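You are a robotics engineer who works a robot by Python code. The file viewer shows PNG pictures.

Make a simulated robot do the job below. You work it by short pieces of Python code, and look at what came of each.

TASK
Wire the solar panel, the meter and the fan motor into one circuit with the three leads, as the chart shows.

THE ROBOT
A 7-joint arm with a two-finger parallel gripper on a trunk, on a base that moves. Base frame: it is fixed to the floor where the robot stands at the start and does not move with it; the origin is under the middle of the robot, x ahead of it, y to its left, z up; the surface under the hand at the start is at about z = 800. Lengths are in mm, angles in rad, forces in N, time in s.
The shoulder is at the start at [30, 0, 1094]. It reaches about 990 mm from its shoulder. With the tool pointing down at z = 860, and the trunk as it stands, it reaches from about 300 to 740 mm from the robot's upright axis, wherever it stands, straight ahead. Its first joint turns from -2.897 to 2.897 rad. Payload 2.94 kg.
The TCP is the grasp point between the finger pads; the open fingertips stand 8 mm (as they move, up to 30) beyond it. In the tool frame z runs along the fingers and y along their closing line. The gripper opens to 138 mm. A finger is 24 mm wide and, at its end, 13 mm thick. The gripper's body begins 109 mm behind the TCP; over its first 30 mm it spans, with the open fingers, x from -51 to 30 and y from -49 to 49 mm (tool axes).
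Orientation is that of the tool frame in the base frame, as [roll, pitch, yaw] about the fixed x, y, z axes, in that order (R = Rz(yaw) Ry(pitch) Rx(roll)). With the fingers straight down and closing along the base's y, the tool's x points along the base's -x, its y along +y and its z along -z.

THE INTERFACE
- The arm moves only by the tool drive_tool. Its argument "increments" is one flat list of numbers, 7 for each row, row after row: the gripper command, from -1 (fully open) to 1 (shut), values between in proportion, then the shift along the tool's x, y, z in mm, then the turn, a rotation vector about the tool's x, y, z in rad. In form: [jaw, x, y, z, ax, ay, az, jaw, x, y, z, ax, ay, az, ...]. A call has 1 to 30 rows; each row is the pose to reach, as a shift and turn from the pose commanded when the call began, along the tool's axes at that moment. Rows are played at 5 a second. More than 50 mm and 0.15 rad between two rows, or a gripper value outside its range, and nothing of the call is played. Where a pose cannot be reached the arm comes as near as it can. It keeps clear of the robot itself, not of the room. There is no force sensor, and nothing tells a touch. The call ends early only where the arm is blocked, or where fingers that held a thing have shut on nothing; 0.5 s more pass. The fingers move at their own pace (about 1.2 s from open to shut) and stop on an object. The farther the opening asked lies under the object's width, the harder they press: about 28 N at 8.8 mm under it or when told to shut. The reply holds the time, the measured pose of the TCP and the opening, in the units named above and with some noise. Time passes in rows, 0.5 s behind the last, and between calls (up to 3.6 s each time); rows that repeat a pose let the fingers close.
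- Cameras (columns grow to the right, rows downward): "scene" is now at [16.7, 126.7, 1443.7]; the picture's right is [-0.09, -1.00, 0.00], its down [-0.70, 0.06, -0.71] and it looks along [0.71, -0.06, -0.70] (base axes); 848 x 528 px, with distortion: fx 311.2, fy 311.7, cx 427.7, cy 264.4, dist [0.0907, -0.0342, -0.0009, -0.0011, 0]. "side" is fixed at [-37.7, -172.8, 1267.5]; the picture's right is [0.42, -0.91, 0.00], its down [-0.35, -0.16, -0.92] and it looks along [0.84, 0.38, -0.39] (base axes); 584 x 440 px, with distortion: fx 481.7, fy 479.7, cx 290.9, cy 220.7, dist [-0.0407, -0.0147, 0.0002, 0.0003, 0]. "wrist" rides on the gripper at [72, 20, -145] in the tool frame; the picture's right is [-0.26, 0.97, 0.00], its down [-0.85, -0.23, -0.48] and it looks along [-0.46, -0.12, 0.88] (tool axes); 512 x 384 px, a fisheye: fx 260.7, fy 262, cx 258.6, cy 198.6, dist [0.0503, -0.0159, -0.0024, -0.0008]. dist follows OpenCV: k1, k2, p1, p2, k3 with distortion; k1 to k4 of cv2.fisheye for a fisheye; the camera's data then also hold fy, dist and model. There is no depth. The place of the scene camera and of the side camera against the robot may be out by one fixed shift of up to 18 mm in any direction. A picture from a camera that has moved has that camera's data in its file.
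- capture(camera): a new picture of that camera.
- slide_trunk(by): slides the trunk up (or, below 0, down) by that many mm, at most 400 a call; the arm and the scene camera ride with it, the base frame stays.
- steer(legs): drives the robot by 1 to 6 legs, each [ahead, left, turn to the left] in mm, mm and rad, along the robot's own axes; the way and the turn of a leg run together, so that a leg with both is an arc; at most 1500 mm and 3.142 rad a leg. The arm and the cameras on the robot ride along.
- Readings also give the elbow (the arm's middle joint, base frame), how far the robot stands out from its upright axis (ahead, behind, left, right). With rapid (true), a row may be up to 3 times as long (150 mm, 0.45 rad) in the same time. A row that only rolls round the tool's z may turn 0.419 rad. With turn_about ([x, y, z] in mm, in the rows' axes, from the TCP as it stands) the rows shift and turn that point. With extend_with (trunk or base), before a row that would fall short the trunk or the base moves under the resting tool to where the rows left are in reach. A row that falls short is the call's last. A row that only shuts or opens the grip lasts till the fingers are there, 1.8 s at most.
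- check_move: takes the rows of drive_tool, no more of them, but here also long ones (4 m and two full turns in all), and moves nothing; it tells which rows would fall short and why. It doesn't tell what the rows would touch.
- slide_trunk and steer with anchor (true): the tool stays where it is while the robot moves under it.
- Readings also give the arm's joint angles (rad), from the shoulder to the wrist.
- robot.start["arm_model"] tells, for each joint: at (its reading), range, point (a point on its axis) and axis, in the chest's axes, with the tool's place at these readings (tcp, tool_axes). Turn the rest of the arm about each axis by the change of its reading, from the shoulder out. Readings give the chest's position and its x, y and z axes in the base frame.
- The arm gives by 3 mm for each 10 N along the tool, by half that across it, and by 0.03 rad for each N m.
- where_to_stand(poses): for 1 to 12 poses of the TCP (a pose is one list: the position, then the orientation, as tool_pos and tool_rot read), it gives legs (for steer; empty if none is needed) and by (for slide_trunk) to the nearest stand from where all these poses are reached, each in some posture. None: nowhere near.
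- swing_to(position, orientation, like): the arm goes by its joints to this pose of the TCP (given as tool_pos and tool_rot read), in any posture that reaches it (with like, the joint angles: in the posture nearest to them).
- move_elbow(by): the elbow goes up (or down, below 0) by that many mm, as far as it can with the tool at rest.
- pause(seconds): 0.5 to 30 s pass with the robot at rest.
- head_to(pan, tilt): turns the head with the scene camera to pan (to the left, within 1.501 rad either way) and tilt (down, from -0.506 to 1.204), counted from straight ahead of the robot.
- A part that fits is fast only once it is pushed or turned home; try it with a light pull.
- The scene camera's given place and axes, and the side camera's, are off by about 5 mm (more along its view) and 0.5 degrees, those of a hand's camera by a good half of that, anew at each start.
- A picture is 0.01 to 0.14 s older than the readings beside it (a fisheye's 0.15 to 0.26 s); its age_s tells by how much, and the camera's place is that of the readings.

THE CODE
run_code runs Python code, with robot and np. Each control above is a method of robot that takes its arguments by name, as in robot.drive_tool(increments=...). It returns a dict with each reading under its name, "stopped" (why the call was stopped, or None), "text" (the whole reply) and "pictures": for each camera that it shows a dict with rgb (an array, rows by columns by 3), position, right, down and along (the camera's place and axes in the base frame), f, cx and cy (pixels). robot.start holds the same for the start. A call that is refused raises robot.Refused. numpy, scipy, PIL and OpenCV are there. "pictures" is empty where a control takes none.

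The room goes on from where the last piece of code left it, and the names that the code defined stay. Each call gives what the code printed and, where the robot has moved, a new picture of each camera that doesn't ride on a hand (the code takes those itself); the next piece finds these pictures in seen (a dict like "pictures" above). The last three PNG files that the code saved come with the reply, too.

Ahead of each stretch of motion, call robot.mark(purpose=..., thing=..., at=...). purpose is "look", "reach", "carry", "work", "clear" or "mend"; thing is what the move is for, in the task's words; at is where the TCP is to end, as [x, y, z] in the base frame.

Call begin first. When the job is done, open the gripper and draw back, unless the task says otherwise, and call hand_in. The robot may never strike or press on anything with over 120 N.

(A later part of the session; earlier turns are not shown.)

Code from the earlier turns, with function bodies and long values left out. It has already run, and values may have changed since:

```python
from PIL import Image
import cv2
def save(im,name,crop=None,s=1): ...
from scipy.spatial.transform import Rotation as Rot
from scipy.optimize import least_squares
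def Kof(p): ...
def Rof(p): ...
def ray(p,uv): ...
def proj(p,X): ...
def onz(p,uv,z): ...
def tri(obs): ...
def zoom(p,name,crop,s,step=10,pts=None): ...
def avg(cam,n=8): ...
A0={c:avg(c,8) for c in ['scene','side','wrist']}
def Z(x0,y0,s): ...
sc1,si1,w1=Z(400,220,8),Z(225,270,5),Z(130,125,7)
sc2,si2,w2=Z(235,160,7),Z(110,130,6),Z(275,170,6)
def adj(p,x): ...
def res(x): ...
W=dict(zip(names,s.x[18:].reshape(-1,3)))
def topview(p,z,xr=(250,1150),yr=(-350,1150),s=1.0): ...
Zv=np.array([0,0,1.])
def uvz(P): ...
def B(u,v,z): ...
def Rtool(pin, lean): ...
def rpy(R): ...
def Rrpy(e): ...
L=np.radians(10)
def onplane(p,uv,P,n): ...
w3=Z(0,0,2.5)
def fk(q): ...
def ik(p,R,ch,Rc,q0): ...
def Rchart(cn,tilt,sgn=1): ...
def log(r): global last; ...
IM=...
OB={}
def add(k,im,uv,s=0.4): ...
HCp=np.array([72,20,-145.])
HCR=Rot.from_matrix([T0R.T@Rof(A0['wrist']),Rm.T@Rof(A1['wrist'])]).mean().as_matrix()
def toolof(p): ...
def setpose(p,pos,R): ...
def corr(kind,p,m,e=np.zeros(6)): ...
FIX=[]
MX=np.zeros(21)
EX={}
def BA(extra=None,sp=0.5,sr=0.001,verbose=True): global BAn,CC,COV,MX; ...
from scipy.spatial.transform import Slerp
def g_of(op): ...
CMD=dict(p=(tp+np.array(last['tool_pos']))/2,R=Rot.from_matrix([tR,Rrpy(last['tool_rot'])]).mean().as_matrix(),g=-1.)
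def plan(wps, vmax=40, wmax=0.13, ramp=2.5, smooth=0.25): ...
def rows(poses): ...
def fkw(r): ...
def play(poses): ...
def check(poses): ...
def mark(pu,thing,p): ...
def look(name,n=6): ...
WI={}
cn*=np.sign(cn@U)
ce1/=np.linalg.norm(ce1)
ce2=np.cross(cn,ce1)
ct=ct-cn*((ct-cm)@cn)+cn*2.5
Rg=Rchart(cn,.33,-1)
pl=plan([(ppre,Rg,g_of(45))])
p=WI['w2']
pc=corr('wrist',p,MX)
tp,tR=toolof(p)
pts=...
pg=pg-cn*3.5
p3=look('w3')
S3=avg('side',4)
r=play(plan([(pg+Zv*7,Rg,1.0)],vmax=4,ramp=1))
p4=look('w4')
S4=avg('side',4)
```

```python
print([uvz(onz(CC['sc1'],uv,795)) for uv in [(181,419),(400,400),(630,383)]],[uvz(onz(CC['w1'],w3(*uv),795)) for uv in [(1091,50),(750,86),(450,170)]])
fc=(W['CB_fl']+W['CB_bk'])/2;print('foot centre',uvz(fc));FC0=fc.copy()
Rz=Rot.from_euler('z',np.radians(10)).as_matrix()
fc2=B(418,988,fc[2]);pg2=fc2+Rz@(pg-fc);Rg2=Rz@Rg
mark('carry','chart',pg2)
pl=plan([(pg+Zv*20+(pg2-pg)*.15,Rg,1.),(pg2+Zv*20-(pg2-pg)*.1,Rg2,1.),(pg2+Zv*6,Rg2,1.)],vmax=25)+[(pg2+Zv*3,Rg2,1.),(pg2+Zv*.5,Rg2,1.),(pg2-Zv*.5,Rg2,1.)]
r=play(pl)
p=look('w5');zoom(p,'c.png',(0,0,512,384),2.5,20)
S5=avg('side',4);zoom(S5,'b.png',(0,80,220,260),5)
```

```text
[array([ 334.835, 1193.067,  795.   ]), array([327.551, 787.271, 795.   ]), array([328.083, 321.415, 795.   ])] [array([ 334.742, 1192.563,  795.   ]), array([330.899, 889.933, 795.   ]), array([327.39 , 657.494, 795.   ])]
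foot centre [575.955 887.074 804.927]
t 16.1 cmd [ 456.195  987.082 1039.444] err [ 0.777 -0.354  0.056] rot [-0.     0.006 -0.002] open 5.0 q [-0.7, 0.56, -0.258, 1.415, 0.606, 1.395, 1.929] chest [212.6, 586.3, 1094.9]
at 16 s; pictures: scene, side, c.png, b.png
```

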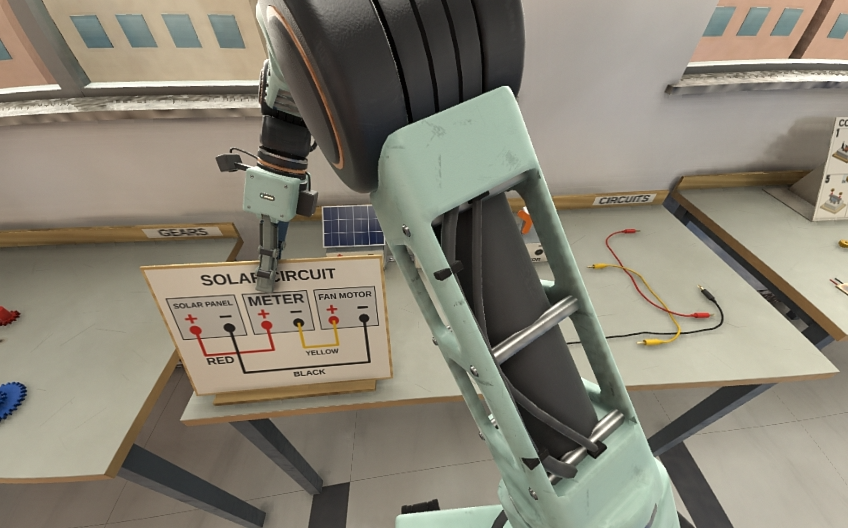

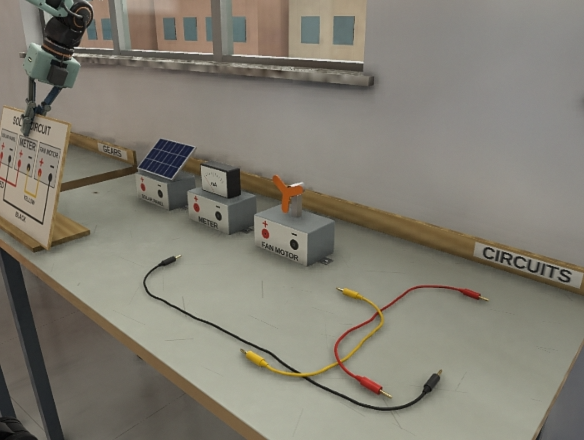

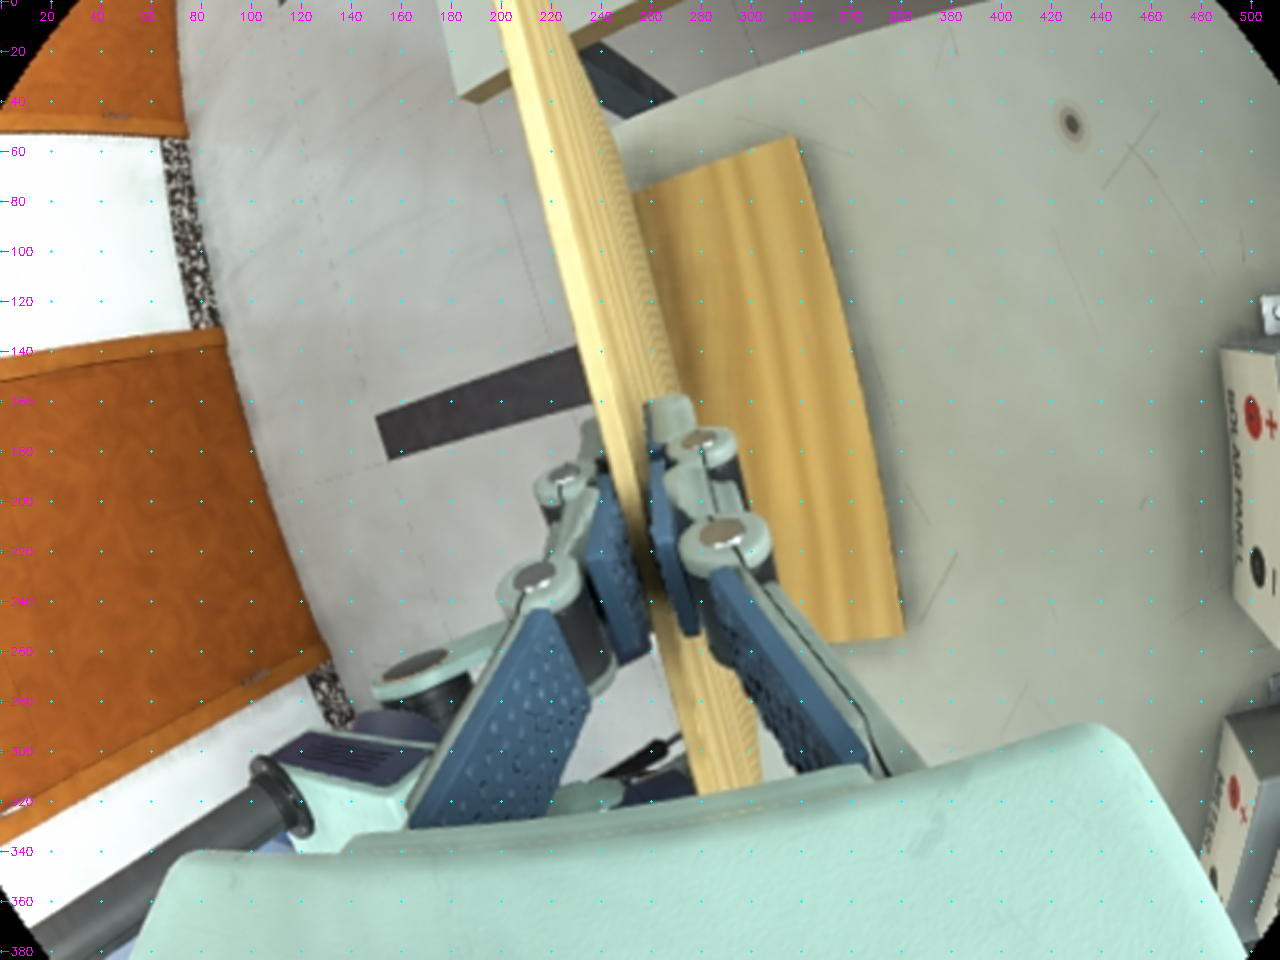

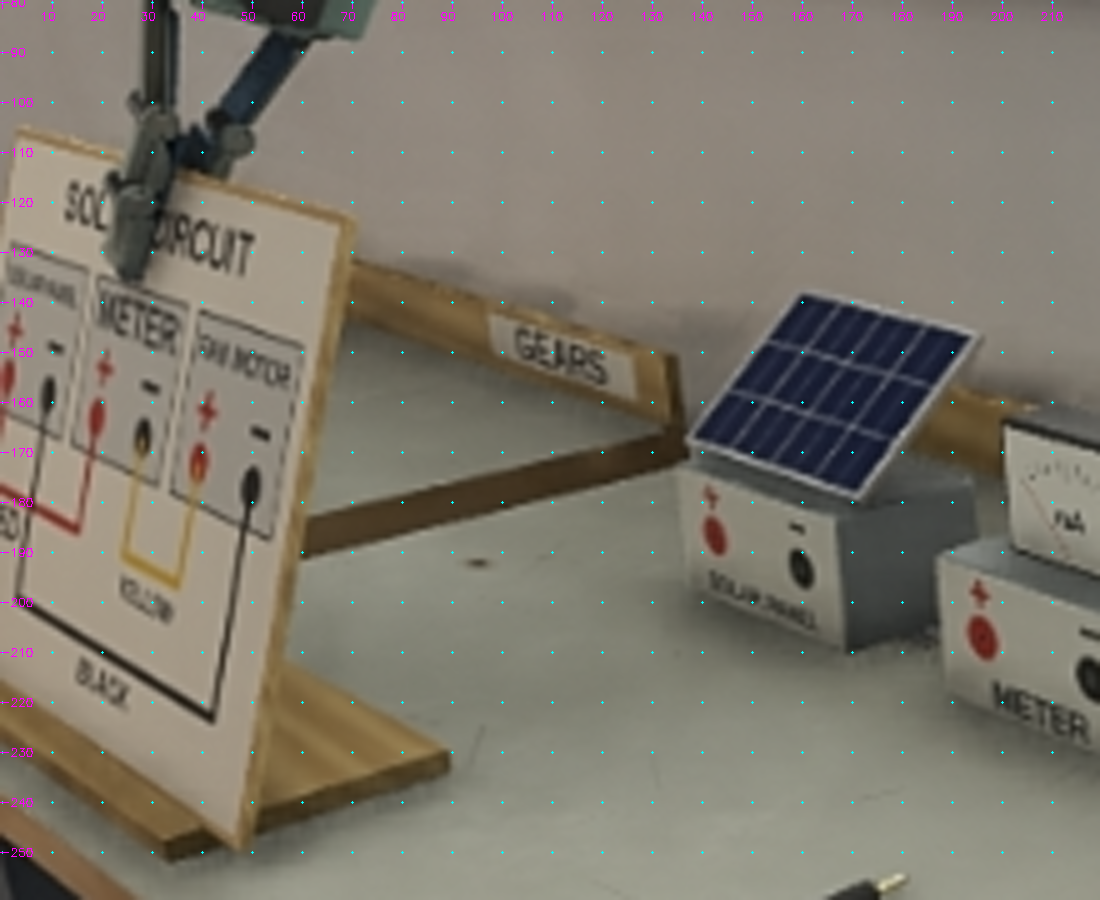

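```python
ZP=24.5   # plug axis in tool z when held at the fingertips
def tcp_for(c,R,zp=ZP): return c-R[:,2]*zp
dRn=W['Rn_tip']-W['Rn_f'];dRn[2]=0;dRn/=np.linalg.norm(dRn)
cRn=W['Rn_f']-dRn*17;cRn[2]=800;RRn=Rtool(dRn,L);pRn=tcp_for(cRn,RRn)
mark('clear','chart',pg2-Rg2[:,2]*90)
r=play([(CMD['p'],Rg2,g_of(36))])
mark('reach','red lead',pRn)
Rmid=Slerp([0,1],Rot.from_matrix([Rg2,RRn]))([.25,.8]).as_matrix()
pl=plan([(pg2-Rg2[:,2]*95,Rg2,g_of(36)),(B(500,760,1125),Rmid[0],g_of(36)),(B(490,360,1000),Rmid[1],g_of(36))],vmax=42)
check(pl);r=play(pl)
p=look('w6');zoom(p,'b.png',(0,0,512,384),2.5,20)
SC6=avg('scene',4)
r=play(plan([(pRn+Zv*65,RRn,g_of(36))]))
p=look('w7');zoom(p,'c.png',(0,0,512,384),2.5,20)
SC7=avg('scene',6);S7=avg('side',6)
```

```text
t 16.9 cmd [ 456.195  987.082 1039.444] err [ 0.117 -0.234 -0.544] rot [ 0.001 -0.004 -0.002] open 36.0 q [-0.705, 0.553, -0.258, 1.426, 0.602, 1.384, 1.929] chest [212.3, 586.3, 1094.9]
every row is in reach
t 21.3 cmd [ 490.  360. 1000.] err [-1.018  0.521  0.3  ] rot [-0.001  0.002 -0.003] open 36.0 q [0.049, 0.478, -0.599, 1.655, 0.182, 1.101, 0.862] chest [212.3, 586.3, 1094.8]
t 23.8 cmd [473.155  79.01  889.128] err [-3.307  1.54  -0.828] rot [ 0.005  0.001 -0.005] open 36.0 q [0.646, 0.977, -0.48, 1.101, 0.354, 1.004, 0.442] chest [212.5, 586.1, 1094.8]
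at 24 s; pictures: scene, side, b.png, c.png
```

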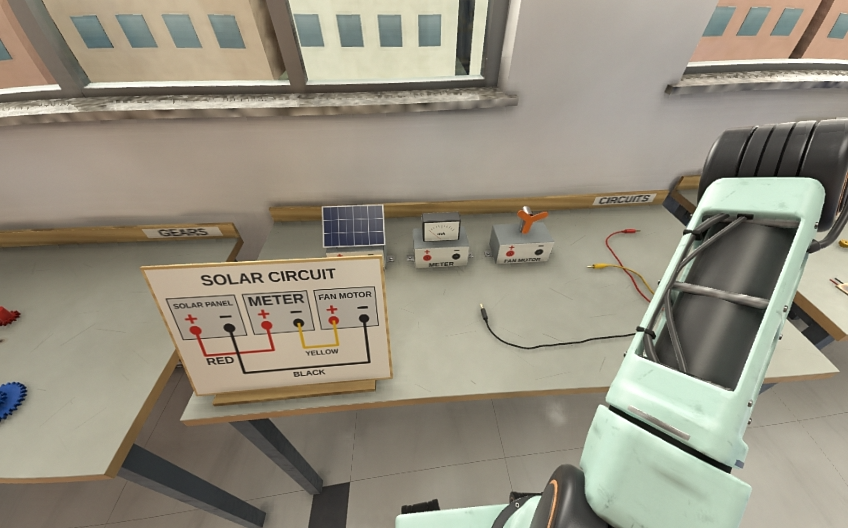

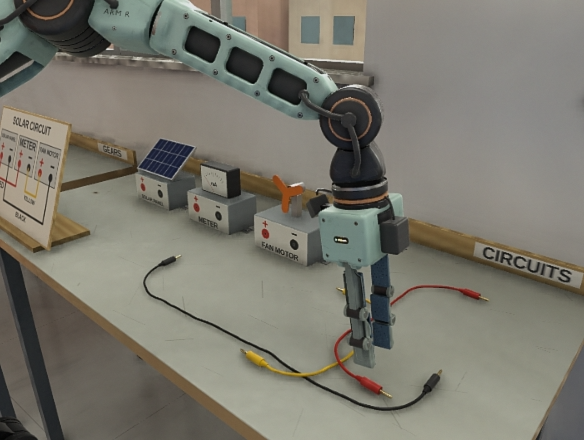

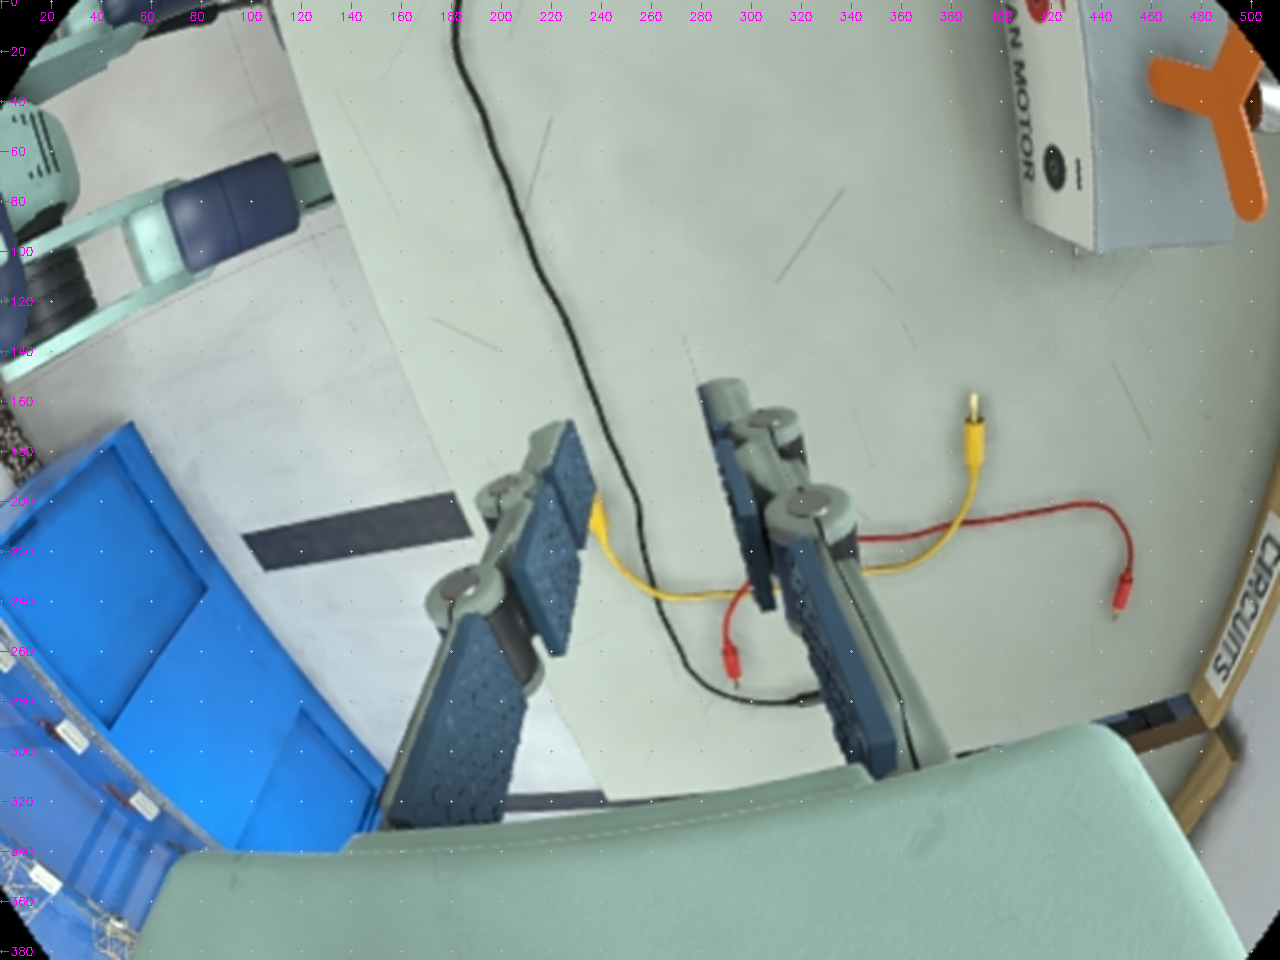

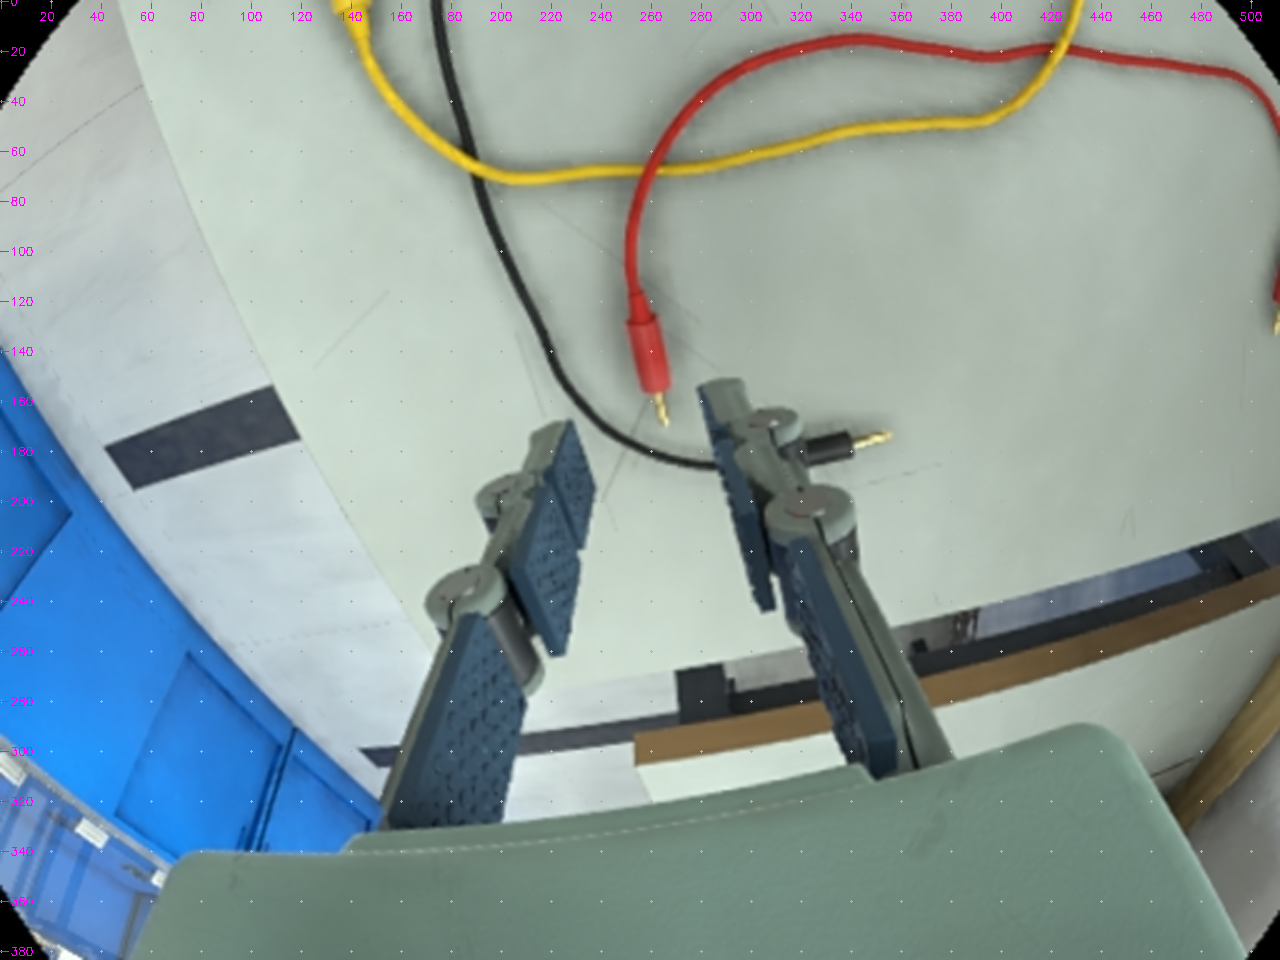

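```python
CH=np.array([212.4,586.25,1094.75]);CHR=Rot.from_euler('z',np.arctan2(-.2849,.9585)).as_matrix()
def fkw(r):
    p,R,_=fk(np.array(r['joint angles']));return CH+CHR@p,CHR@R
def cmp(p):
    r=p['log'];fp,fR=fkw(r);tp,tR=toolof(p);c=r['cmd']
    rv=lambda R:Rot.from_matrix(fR.T@R).as_rotvec()*1e3
    print('read',(r['tool_pos']-fp)@fR,rv(Rrpy(r['tool_rot'])).round(1),'cam',(tp-fp)@fR,rv(tR).round(1),'cmd',(c['p']-fp)@fR,rv(c['R']).round(1))
for k in WI: cmp(WI[k])
zoom(WI['w7'],'a.png',(200,90,380,215),8)
zoom(WI['w6'],'b.png',(220,50,470,290),5)
Image.fromarray(np.hstack([zoom(WI['w5'],None,(400,30,512,250),5),zoom(WI['w5'],None,(440,164,512,384),5),zoom(S5,None,(85,60,215,280),5)])).save('c.png')
```

```text
read [-0.002 -0.873  1.715] [ 2.3 -3.6 -1.2] cam [-1.662 -2.057  2.596] [-0.1 -0.3 -5. ] cmd [-1.225 -0.814  0.834] [ 1.3 -1.2 -3.9]
read [ 0.289 -0.942  0.969] [ 0.2 -0.9  0. ] cam [-0.333 -0.486  0.602] [-0.9  0.7 -2.5] cmd [-0.226 -0.833  0.812] [ 3.6 -3.4  1.3]
read [-0.643  0.362  0.501] [-1.2  0.1  0.1] cam [0.462 0.821 1.567] [-0.5  2.9 -3.6] cmd [-0.678 -0.878  1.83 ] [ 3.5 -0.9 -0.2]
read [-1.383 -1.051  2.29 ] [ 2.7 -3.3  2. ] cam [-1.804 -0.231  3.019] [ 3.3 -1.2  1. ] cmd [-1.161 -1.76   2.715] [-2.5 -3.7 -2.2]
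read [ 0.753 -0.846  0.973] [ 2.2  0.2 -2.4] cam [ 0.437 -1.363  1.598] [ 0.7  1.5 -2.5] cmd [0.228 0.178 1.243] [ 0.3  0.7 -5.5]
read [ 0.838 -2.019  1.997] [ 1.1 -1.8 -0.4] cam [-0.307 -1.04   1.602] [-1.3 -0.  -2. ] cmd [-0.973  1.211  1.465] [-0.3 -7.3 -5.4]
at 24 s; pictures: a.png, b.png, c.png
```

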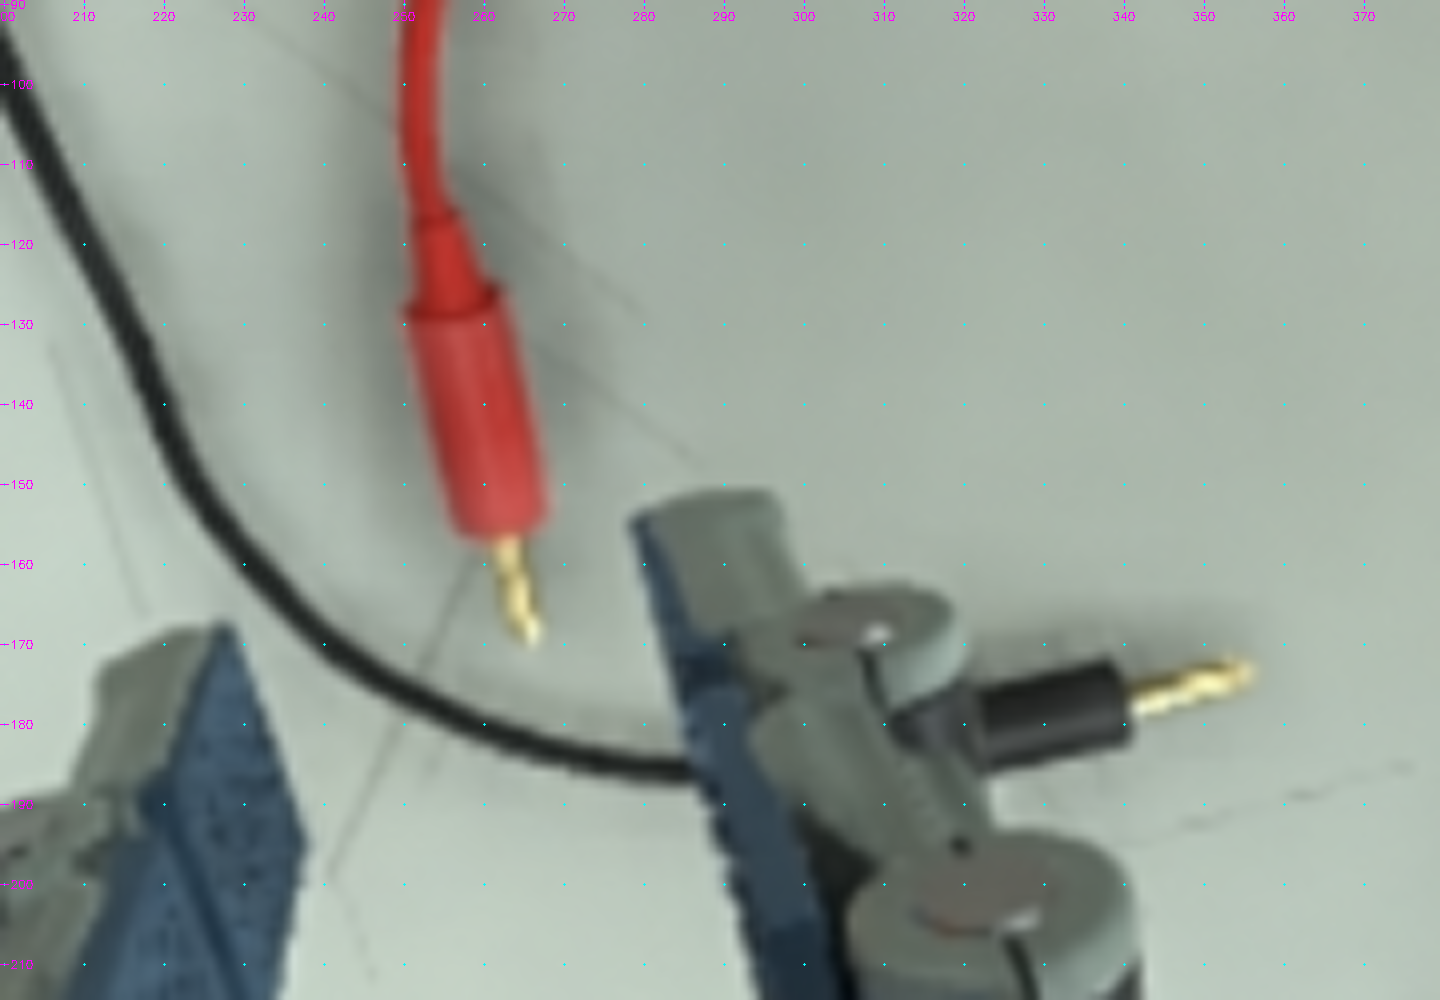

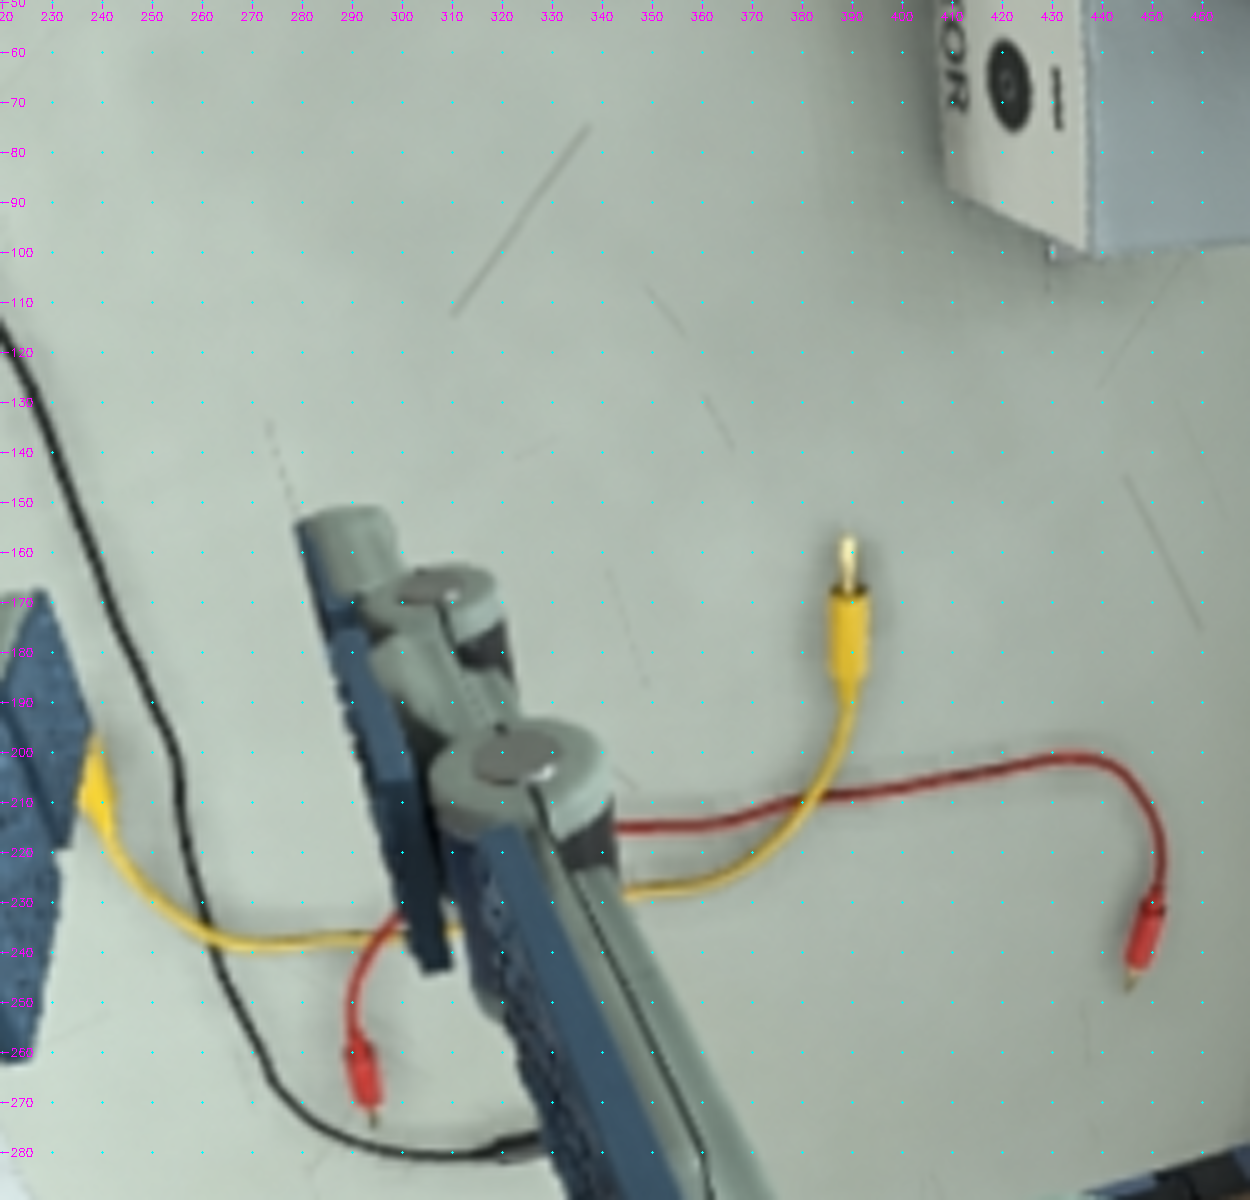

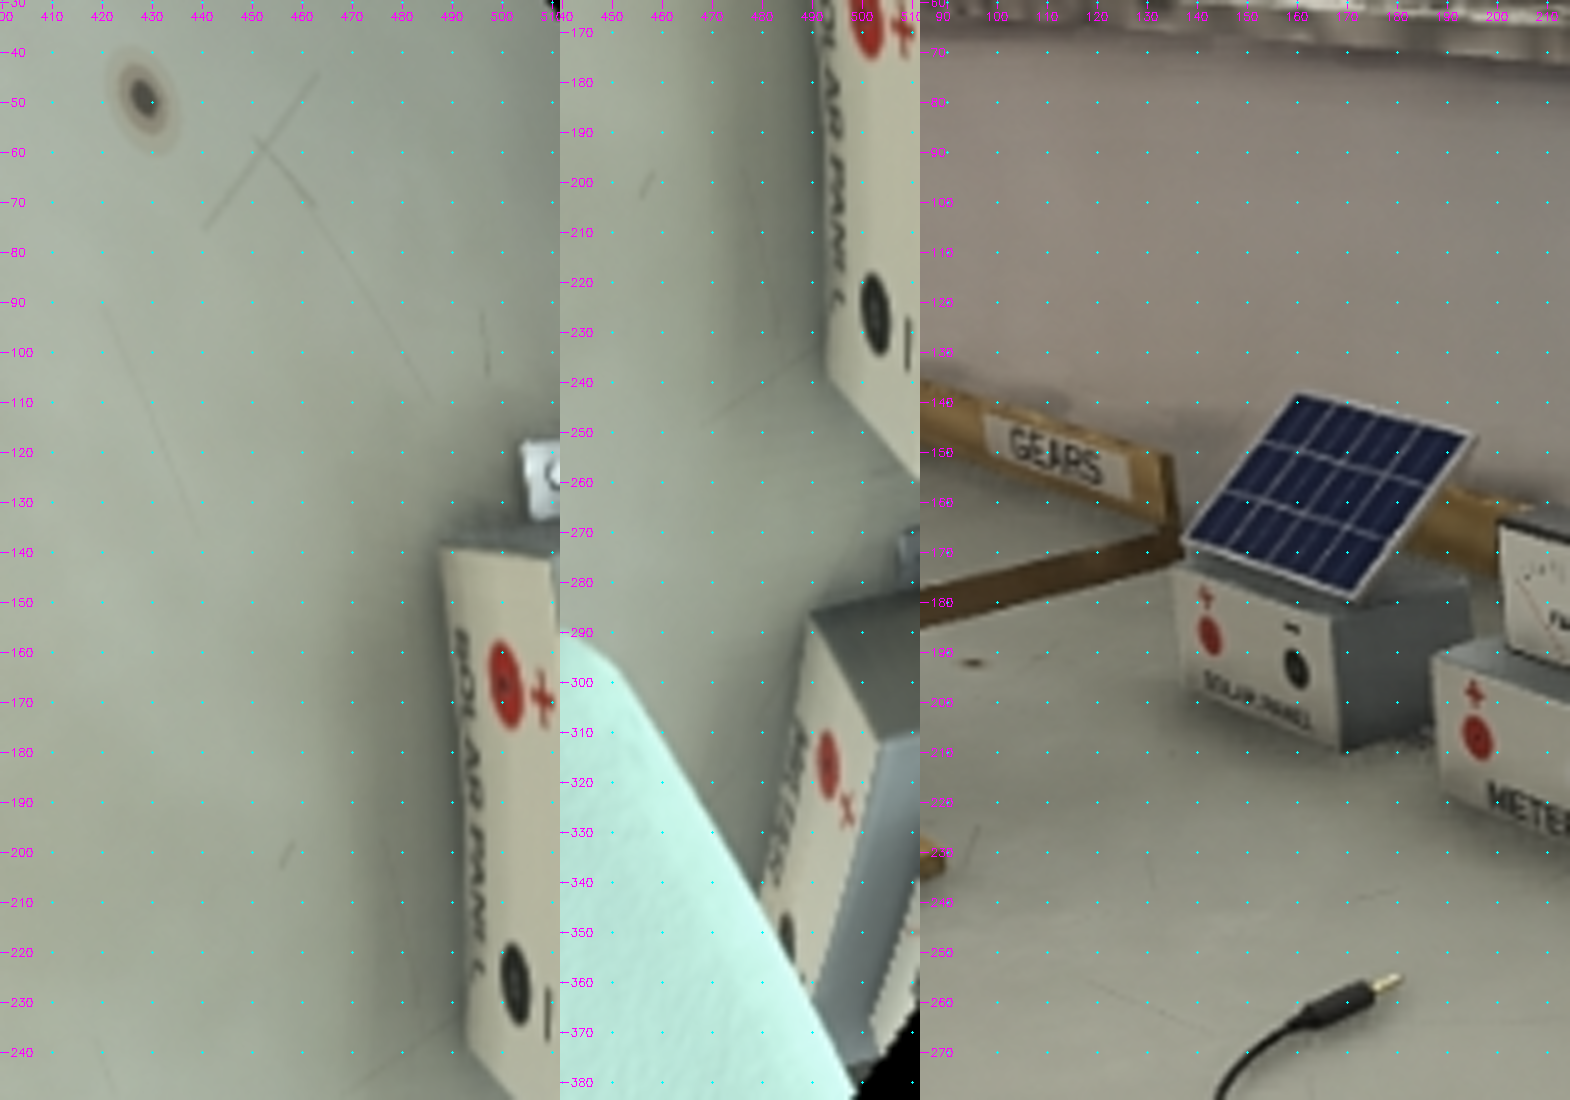

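```python
def fused(p):
    D=[]
    for q in WI.values():
        r=q['log'];fp,fR=fkw(r);tp,tR=toolof(q);rv=lambda R:Rot.from_matrix(fR.T@R).as_rotvec()
        D.append((np.r_[(r['tool_pos']-fp)@fR,rv(Rrpy(r['tool_rot']))],np.r_[(tp-fp)@fR,rv(tR)],np.array(r['joint angles']),q is p))
    rd=np.array([d[0] for d in D]);cd=np.array([d[1] for d in D]);qs=np.array([d[2] for d in D]);me=np.array([d[3] for d in D])
    m=(rd+cd-(cd-rd).mean(0))/2;mu=m.mean(0);out=np.zeros(6)
    K=np.exp(-((qs[:,None]-qs[None])**2).sum(-1)/(2*.7**2))
    for j in range(6):
        sf,sq,sn=(.7,.25,.36) if j<3 else (.0012,.0008,.0012)
        Kf=sf**2*K+sq**2*np.eye(len(D));out[j]=mu[j]+(Kf@np.linalg.solve(Kf+sn**2*np.eye(len(D)),m[:,j]-mu[j]))[me][0]
    fp,fR=fkw(p['log']);return fp+fR@out[:3],fR@Rot.from_rotvec(out[3:]).as_matrix()
def fcam(p):
    tp,tR=fused(p);return setpose(p,tp+tR@HCp,tR@HCR)
def wc(k): return corr('wrist',fcam(WI[k]),MX,EX.get(k,np.zeros(6)))
def tool(k):
    tp,tR=fused(WI[k]);e=EX.get(k,np.zeros(6));return tp+e[:3],Rot.from_rotvec(e[3:]).as_matrix()@tR
def corr(kind,p,m,e=np.zeros(6)):
    i={'scene':0,'side':6,'wrist':12}[kind];R=Rof(p);Re=Rot.from_rotvec(e[3:]).as_matrix()
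    if kind=='wrist':
        off=R@HCR.T@HCp;pos=p['position']-off+e[:3]+Re@(off+R@m[i:i+3])
    else: pos=p['position']+R@m[i:i+3]+e[:3]+m[18:21]
    return setpose(p,pos,Re@R@Rot.from_rotvec(m[i+3:i+6]).as_matrix())
def BA(extra=None,verbose=True):
    global MX,CC,COV,BAn
    for k in WI:
        if any(k in o for o in OB.values()) or any(k==f[1] for f in FIX): IM[k]=('wrist',fcam(WI[k]))
    ims=list(IM);nm=[k for k in OB if len(OB[k])>1];BAn=nm
    for k in nm:
        if k not in W: W[k]=tri([(corr(*IM[i],MX),o[0]) for i,o in OB[k].items()])[0]
    by={i:[(j,*OB[k][i]) for j,k in enumerate(nm) if i in OB[k]] for i in ims}
    by={i:(np.array([a[0] for a in l]),np.array([a[1] for a in l]),np.array([a[2] for a in l])) for i,l in by.items() if l}
    n0=21+6*len(ims);pri=np.r_[5,5,8,[.008]*3,5,5,8,[.008]*3,2.5,2.5,4,[.005]*3,10,10,10]
    es=np.array([[.35]*3+[.001]*3 if i in WI else ([.6]*3+[.002]*3 if i=='w1' else [2,2,.7,.002,.002,.004] if i=='w0' else [3]*3+[.005]*3) for i in ims])
    TP={w:toolof(IM[w][1]) for w in set(f[1] for f in FIX)};cache={}
    def f(x):
        C={}
        for j,i in enumerate(ims):
            key=(i,x[:21].tobytes(),x[21+6*j:27+6*j].tobytes())
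            if key not in cache: cache[key]=corr(*IM[i],x[:21],x[21+6*j:27+6*j])
            C[i]=cache[key]
        X=x[n0:].reshape(-1,3);r=[x[:21]/pri,(x[21:n0].reshape(-1,6)/es).ravel()]
        for i,(ix,uv,sg) in by.items(): r.append(((proj(C[i],X[ix]).reshape(-1,2)-uv)/sg[:,None]).ravel())
        for i,w,pt,uv,sg in FIX:
            j=ims.index(w);e=x[21+6*j:27+6*j];o=TP[w][1]@pt
            r.append((proj(C[i],TP[w][0]+e[:3]+o+np.cross(e[3:],o))-uv)/sg)
        if extra: r.append(np.array(extra(dict(zip(nm,X)))))
        return np.concatenate(r)
    x0=np.r_[MX,np.concatenate([EX.get(i,np.zeros(6)) for i in ims]),np.array([W[k] for k in nm]).ravel()]
    s=least_squares(f,x0,x_scale='jac',loss='soft_l1',f_scale=2,max_nfev=12,ftol=1e-4);MX=s.x[:21]
    for j,i in enumerate(ims): EX[i]=s.x[21+6*j:27+6*j]
    CC={i:corr(*IM[i],MX,EX[i]) for i in ims};W.update(zip(nm,s.x[n0:].reshape(-1,3)))
    sd=np.sqrt(np.diag(np.linalg.inv(s.jac.T@s.jac)));COV=dict(zip(nm,sd[n0:].reshape(-1,3)))
    print('cost',round(s.cost,1),'dof',len(s.fun)-len(x0),'wrist',MX[12:18]*[1,1,1,1e3,1e3,1e3],sd[12:18]*[1,1,1,1e3,1e3,1e3])
    if verbose:
        for i in ims: print(i,EX[i]*[1,1,1,1e3,1e3,1e3])
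    bad=[(k,i,(proj(CC[i],W[k])-o[0]).round(1)) for k in nm for i,o in OB[k].items() if np.linalg.norm(proj(CC[i],W[k])-o[0])>3.2*o[1]];print('bad',bad)
a=Z(200,90,8);b=Z(220,50,5);c=Z(400,30,5);d=Z(440-112,164,5);e=Z(85-184,60,5)
add('Rn_tip','w7',a(533,645),.6);add('Kr_tip','w7',a(1254,668),.6)
add('x1','w7',w3(1058,50),1.5);add('x2','w7',w3(651,171),1.5);add('x3','w7',w3(472,167),1.5)
for k,uv,sg in [('F-',b(1009,85),.25),('F_tr',b(1093,253),.6),('F_br',b(948,187),.7),('Yf_tip',b(848,536),.5),('Yf_f',b(849,590),.6),('Rf_tip',b(1128,991),.6),('Rn_tip',b(376,1128),.6),('x1',b(817,798),1),('x3',b(209,934),1)]: add(k,'w6',uv,sg)
for k,uv,sg in [('burn',c(144,99),.3),('S+',c(506,685),.3),('S-',c(515,984),.3),('M+',d(828,765),.3),('M_tl',d(883,740),.6),('S_br',d(828,375),.7)]: add(k,'w5',uv,sg)
add('burn','si',e(972,663),.4);add('S+','si',e(1210,636),.2);add('burn','w2',w3(686,73),.4)
add('P_br','w2',w3(941,406),.7);add('P_tr','w2',w3(1111,360),.9);add('M_tl','w2',w3(968,534),.7);add('Kl_tip','w2',w3(845,740),.7)
BA()
for k in BAn:
    if k[0] not in 'Cc': print(k,uvz(W[k]),COV[k])
```

```text
cost 112.0 dof 276 wrist [ 0.264 -1.002 -0.326  1.297  2.523  2.078] [0.589 0.504 0.771 1.868 1.635 1.606]
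sc0 [-0.253 -0.118 -0.039  0.187  1.428 -0.134]
si [ 0.349 -0.6   -0.719 -0.138  0.467 -0.484]
w0 [ 0.099 -0.893  0.812 -0.56   0.053 -2.262]
sc1 [ 0.704  0.224 -1.489  4.325 -0.493  6.93 ]
w1 [ 0.493  1.057  0.82   4.04  -1.727  0.22 ]
w2 [ 0.285  0.153 -0.061  0.505 -0.595  0.384]
w5 [ 0.483  0.89  -0.353  2.251 -0.215  2.227]
w6 [-0.396  0.015 -0.548  1.116  0.772 -0.335]
w7 [-0.08  -0.054  0.028 -0.022  0.009 -0.303]
bad []
Yn_tip [414.168 262.785 799.417] [0.846 0.823 1.455]
Yn_f [413.028 246.193 800.373] [0.841 0.854 1.474]
Yf_tip [654.898 260.497 796.895] [0.921 0.908 1.626]
Yf_f [653.977 243.655 798.816] [0.963 0.93  1.638]
Rn_tip [474.603  40.378 797.611] [0.708 1.026 1.512]
Rn_f [474.459  57.87  799.012] [1.055 1.082 1.736]
Rf_tip [797.76   29.978 795.236] [1.501 1.518 2.103]
Rf_f [797.169  47.152 795.772] [1.699 1.491 2.17 ]
Kr_tip [567.995  14.333 796.984] [0.85  1.256 1.709]
Kr_f [549.653  13.049 798.456] [1.291 1.304 1.92 ]
x1 [646.852 163.214 792.587] [1.29  1.184 1.97 ]
x2 [491.837 137.407 793.645] [1.077 1.059 1.906]
x3 [432.433 156.135 798.316] [0.958 1.009 1.68 ]
F+ [690.396 473.211 832.887] [0.909 0.619 1.42 ]
F- [690.19  392.835 832.163] [0.896 0.624 1.486]
M+ [692.198 705.018 834.025] [0.878 0.867 1.424]
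M- [691.647 624.744 833.367] [0.977 0.622 1.438]
F_tl [692.791 507.096 866.144] [1.191 0.785 1.538]
F_tr [691.849 358.716 866.126] [1.127 0.811 1.575]
F_br [691.286 359.266 793.521] [1.242 0.847 1.814]
F_btr [778.381 357.556 865.569] [1.776 0.976 1.835]
M_tl [694.236 738.123 868.027] [0.948 0.981 1.533]
M_tr [693.26  590.941 867.227] [1.263 0.796 1.568]
M_br [690.973 589.753 797.27 ] [1.551 0.929 1.881]
S_br [694.253 822.112 796.536] [1.192 1.127 1.779]
S_btr [781.955 820.315 867.975] [5.42  3.365 3.139]
P_tr [788.996 813.723 948.866] [1.178 0.965 1.693]
P_br [704.666 814.215 878.115] [1.02  0.933 1.621]
Kl_tip [546.448 580.141 801.162] [0.938 0.8   1.431]
Kl_f [530.154 579.872 800.999] [1.034 0.823 1.495]
S- [694.302 855.929 834.082] [0.854 0.969 1.562]
S+ [694.341 935.957 835.177] [0.826 0.906 1.665]
burn [ 640.357 1104.323  796.27 ] [0.885 1.248 1.945]
at 24 s; pictures: none, as the robot has not moved
```

```python
def TC(p=None):
    q=setpose(A0['wrist'] if p is None else p,HCp,HCR);return corr('wrist',q,MX)
ex,ey,ez=np.eye(3)
tiles=[]
for p,cs in [(A0['wrist'],[(453,197),(88,281)]),(WI['w2'],[(335,198),(175,236)]),(WI['w7'],[(322,200),(184,234)]),(WI['w3'],[(288,212),(213,230)])]:
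    tiles.append(np.vstack([zoom(p,None,(u-20,v-20,u+20,v+20),8) for u,v in cs]))
Image.fromarray(np.hstack(tiles)).save('a.png')
zoom(S7,'b.png',(320,240,420,405),7)
```

```text
at 24 s; pictures: a.png, b.png
```

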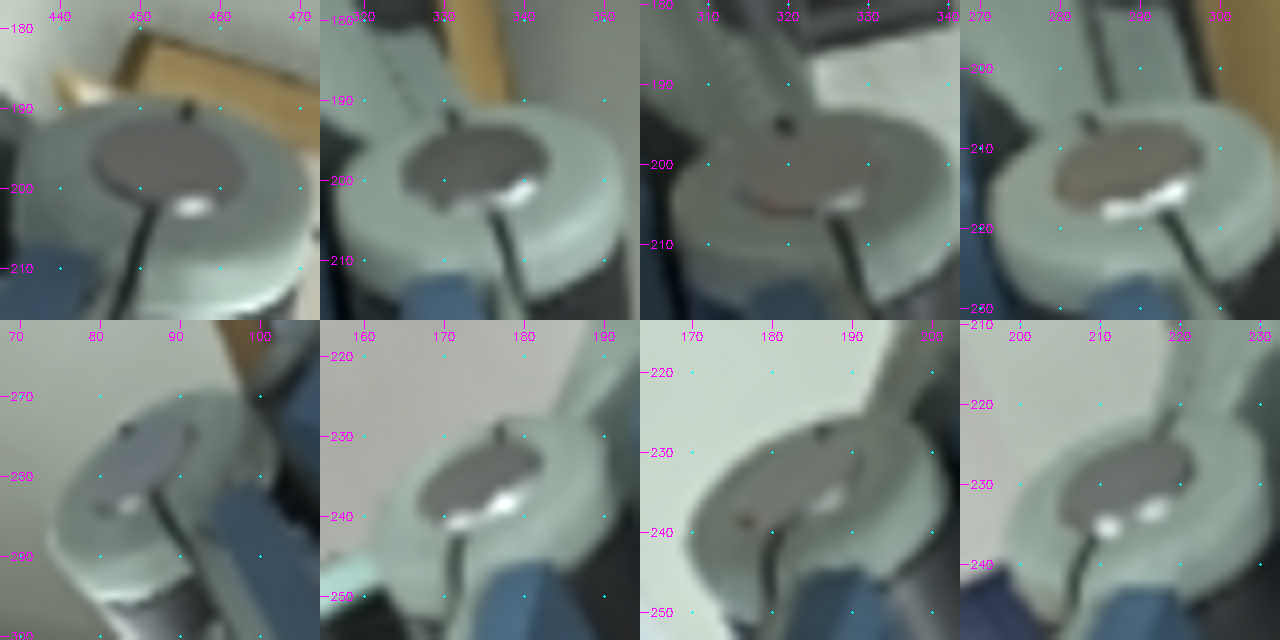

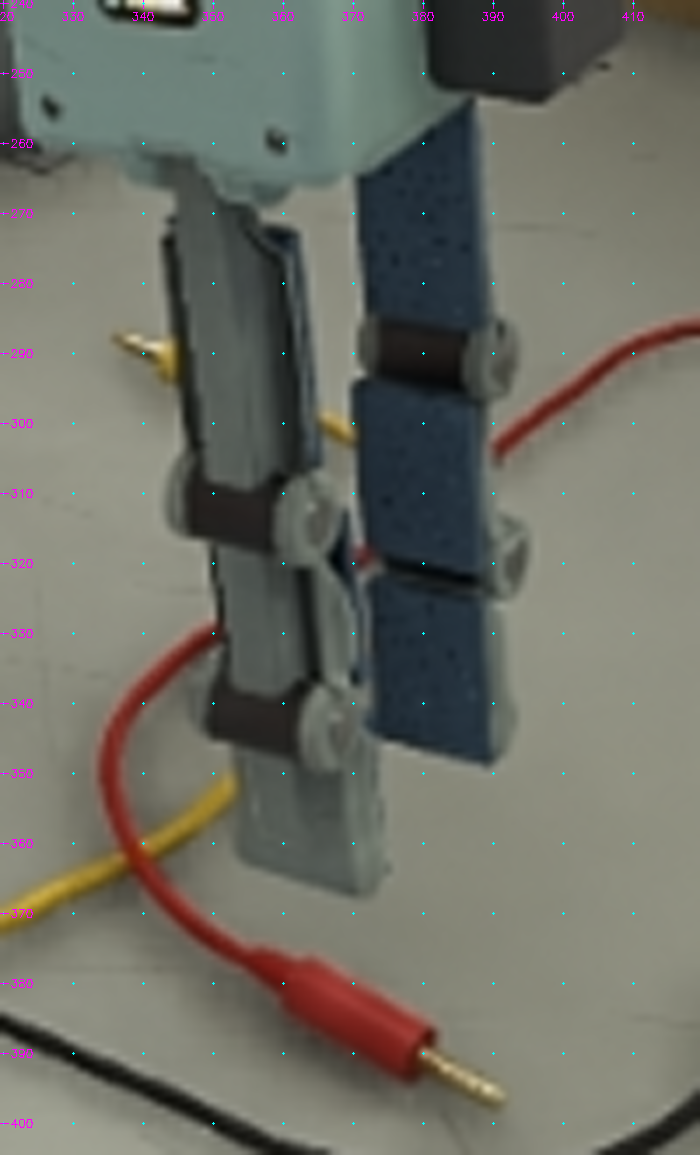

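```python
tc=TC()
kn={138:[(453.4,196.9),(85.5,279.3)],45.7:[(334.1,198.5),(174.5,236)],36:[(322.8,201),(183.3,234)],5:[(288.3,212.5),(213.3,230)]}
for x in (14,15,16):
  print(x)
  for op,l in kn.items(): print(op,[onplane(tc,uv,ex*x,ex)[1:] for uv in l])
a=Z(200,90,8)
print([onplane(tc,uv,ex*x,ex) for uv,x in [(a(230,620),12),(a(308,843),-12),(a(627,517),12)]])
print([onplane(tc,uv,ex*x,ex) for uv,x in [(w1(184,515),12),(w1(288,708),-12),(w3(901,368),12),(w2(528,65),-12)]])
def rect(p,O_,e1,e2,r1,r2,s):
    # picture of a plane: columns along e1, rows along -e2
    a=np.arange(r1[0],r1[1],1/s);b=np.arange(r2[1],r2[0],-1/s);Ag,Bg=np.meshgrid(a,b)
    X=O_+Ag[...,None]*e1+Bg[...,None]*e2;uv=proj(p,X.reshape(-1,3)).reshape(*Ag.shape,2).astype(np.float32)
    return cv2.remap(p['rgb'].astype(np.float32),uv[...,0],uv[...,1],cv2.INTER_CUBIC),a,b
def grid(im,a,b,step=10):
    im=np.clip(im,0,255).astype(np.uint8).copy();s=1/(a[1]-a[0])
    for x in np.arange(np.ceil(a[0]/step)*step,a[-1],step):
        X=int(round((x-a[0])*s));cv2.putText(im,str(int(x)),(X-8,12),0,.38,(255,0,255),1)
        for y in np.arange(np.ceil(b[-1]/step)*step,b[0],step):
            Y=int(round((b[0]-y)*s));cv2.drawMarker(im,(X,Y),(0,255,255),cv2.MARKER_CROSS,5,1);cv2.putText(im,str(int(y)),(2,Y+4),0,.38,(255,0,255),1)
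    return im
o=W['Rn_f'].copy();o[2]=798.3;nn=np.cross(Zv,dRn)
Image.fromarray(np.vstack([grid(*rect(CC[k],o,dRn,nn,(-60,30),(-14,14),12),5) for k in ['w7','w6','si']])).save('a.png')
```

```text
14
138 [array([ 84.156, -69.519]), array([-81.367, -70.485])]
45.7 [array([ 38.465, -48.358]), array([-36.463, -48.575])]
36 [array([ 33.431, -48.14 ]), array([-31.738, -48.526])]
5 [array([ 17.787, -50.64 ]), array([-16.148, -50.779])]
15
138 [array([ 83.076, -70.797]), array([-79.638, -71.746])]
45.7 [array([ 38.161, -49.994]), array([-35.496, -50.208])]
36 [array([ 33.212, -49.78 ]), array([-30.851, -50.16 ])]
5 [array([ 17.834, -52.238]), array([-15.526, -52.374])]
16
138 [array([ 81.996, -72.075]), array([-77.909, -73.007])]
45.7 [array([ 37.856, -51.631]), array([-34.529, -51.841])]
36 [array([ 32.993, -51.421]), array([-29.965, -51.794])]
5 [array([ 17.88 , -53.836]), array([-14.903, -53.97 ])]
[array([ 12.   , -18.382,  31.044]), array([-12.   , -18.496,  31.948]), array([12.   , 18.573, 30.822])]
[array([ 12.   , -70.509,   9.497]), array([-12.   , -69.545,   9.277]), array([12.   , 70.964,  8.058]), array([-12.   ,  70.352,   8.041])]
at 24 s; pictures: a.png
```

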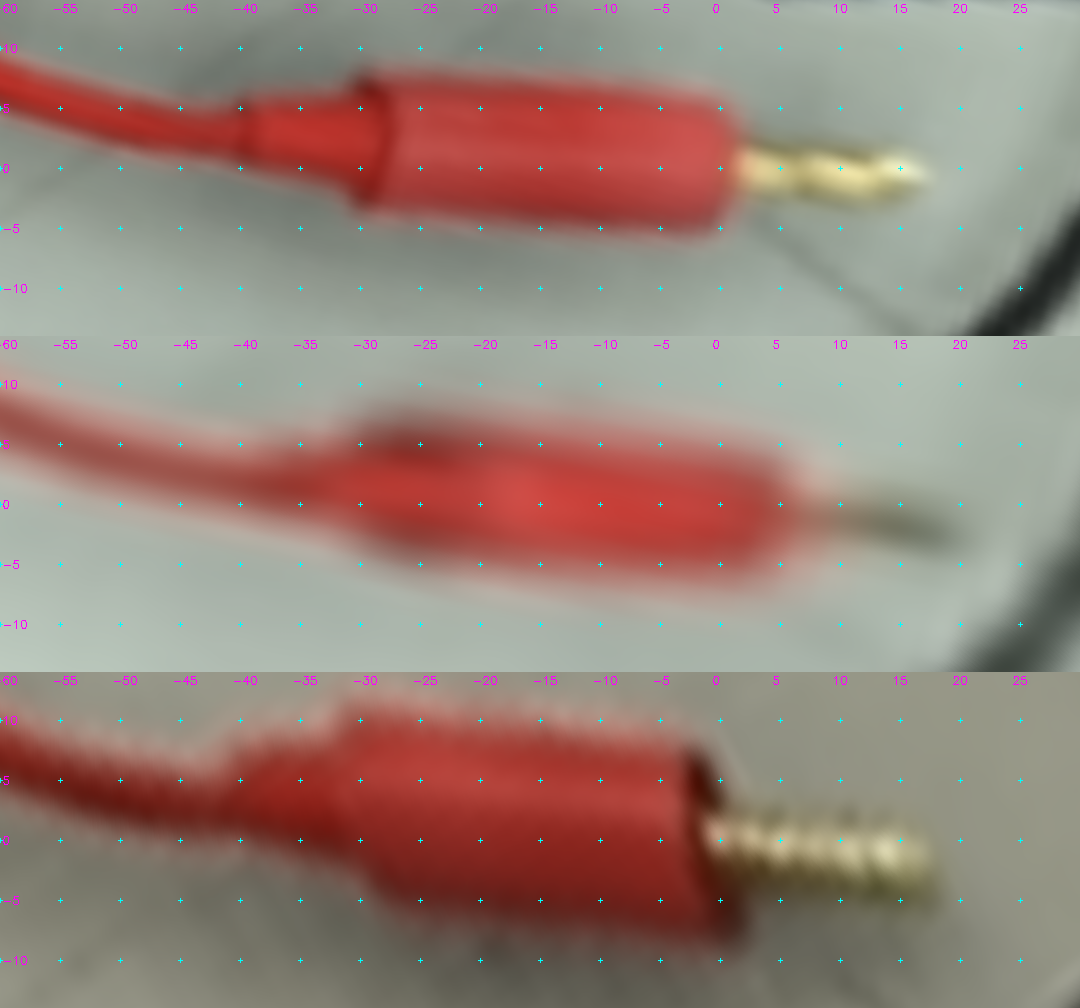

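```python
def ext(op): return 30-((op-40)/2)**2/(2*63)
L=np.radians(5)
dRn=Rot.from_euler('z',-.062).apply(dRn);fRn=o+nn*.4;ZT=792.8
RRn=Rtool(dRn,L);ZP=23.6
cRn=fRn-dRn*17;cRn[2]=ZT+5.5;pRn=tcp_for(cRn,RRn,ZP)
mark('reach','red lead',pRn)
r=play(plan([(pRn+Zv*5.5,RRn,g_of(22))],vmax=25))
p=look('w8');S8=avg('side',6);cmp(p)
zoom(p,'c.png',(190,110,330,240),8)
zoom(S8,'b.png',(320,320,420,420),8)
nn=np.cross(Zv,dRn)
Image.fromarray(np.vstack([grid(*rect(c,fRn,dRn,nn,(-60,30),(-14,14),12),5) for c in [wc('w7'),wc('w8')]])).save('a.png')
tp,tR=tool('w8');print((cRn-tp)@tR)
```

```text
t 25.1 cmd [475.024  76.947 827.31 ] err [-1.596 -0.456  2.69 ] rot [-0.003 -0.001  0.002] open 22.4 q [0.705, 1.124, -0.443, 0.97, 0.394, 1.049, 0.485] chest [211.7, 588.5, 1094.5]
read [-0.679 -1.551 -0.295] [-1.8  0.2  3. ] cam [-0.083 -0.302 -0.184] [-2.2 -2.   0.3] cmd [0.023 0.047 2.34 ] [-1.   2.9  4.8]
[ 0.675  1.286 31.172]
at 25 s; pictures: scene, side, c.png, b.png, a.png
```

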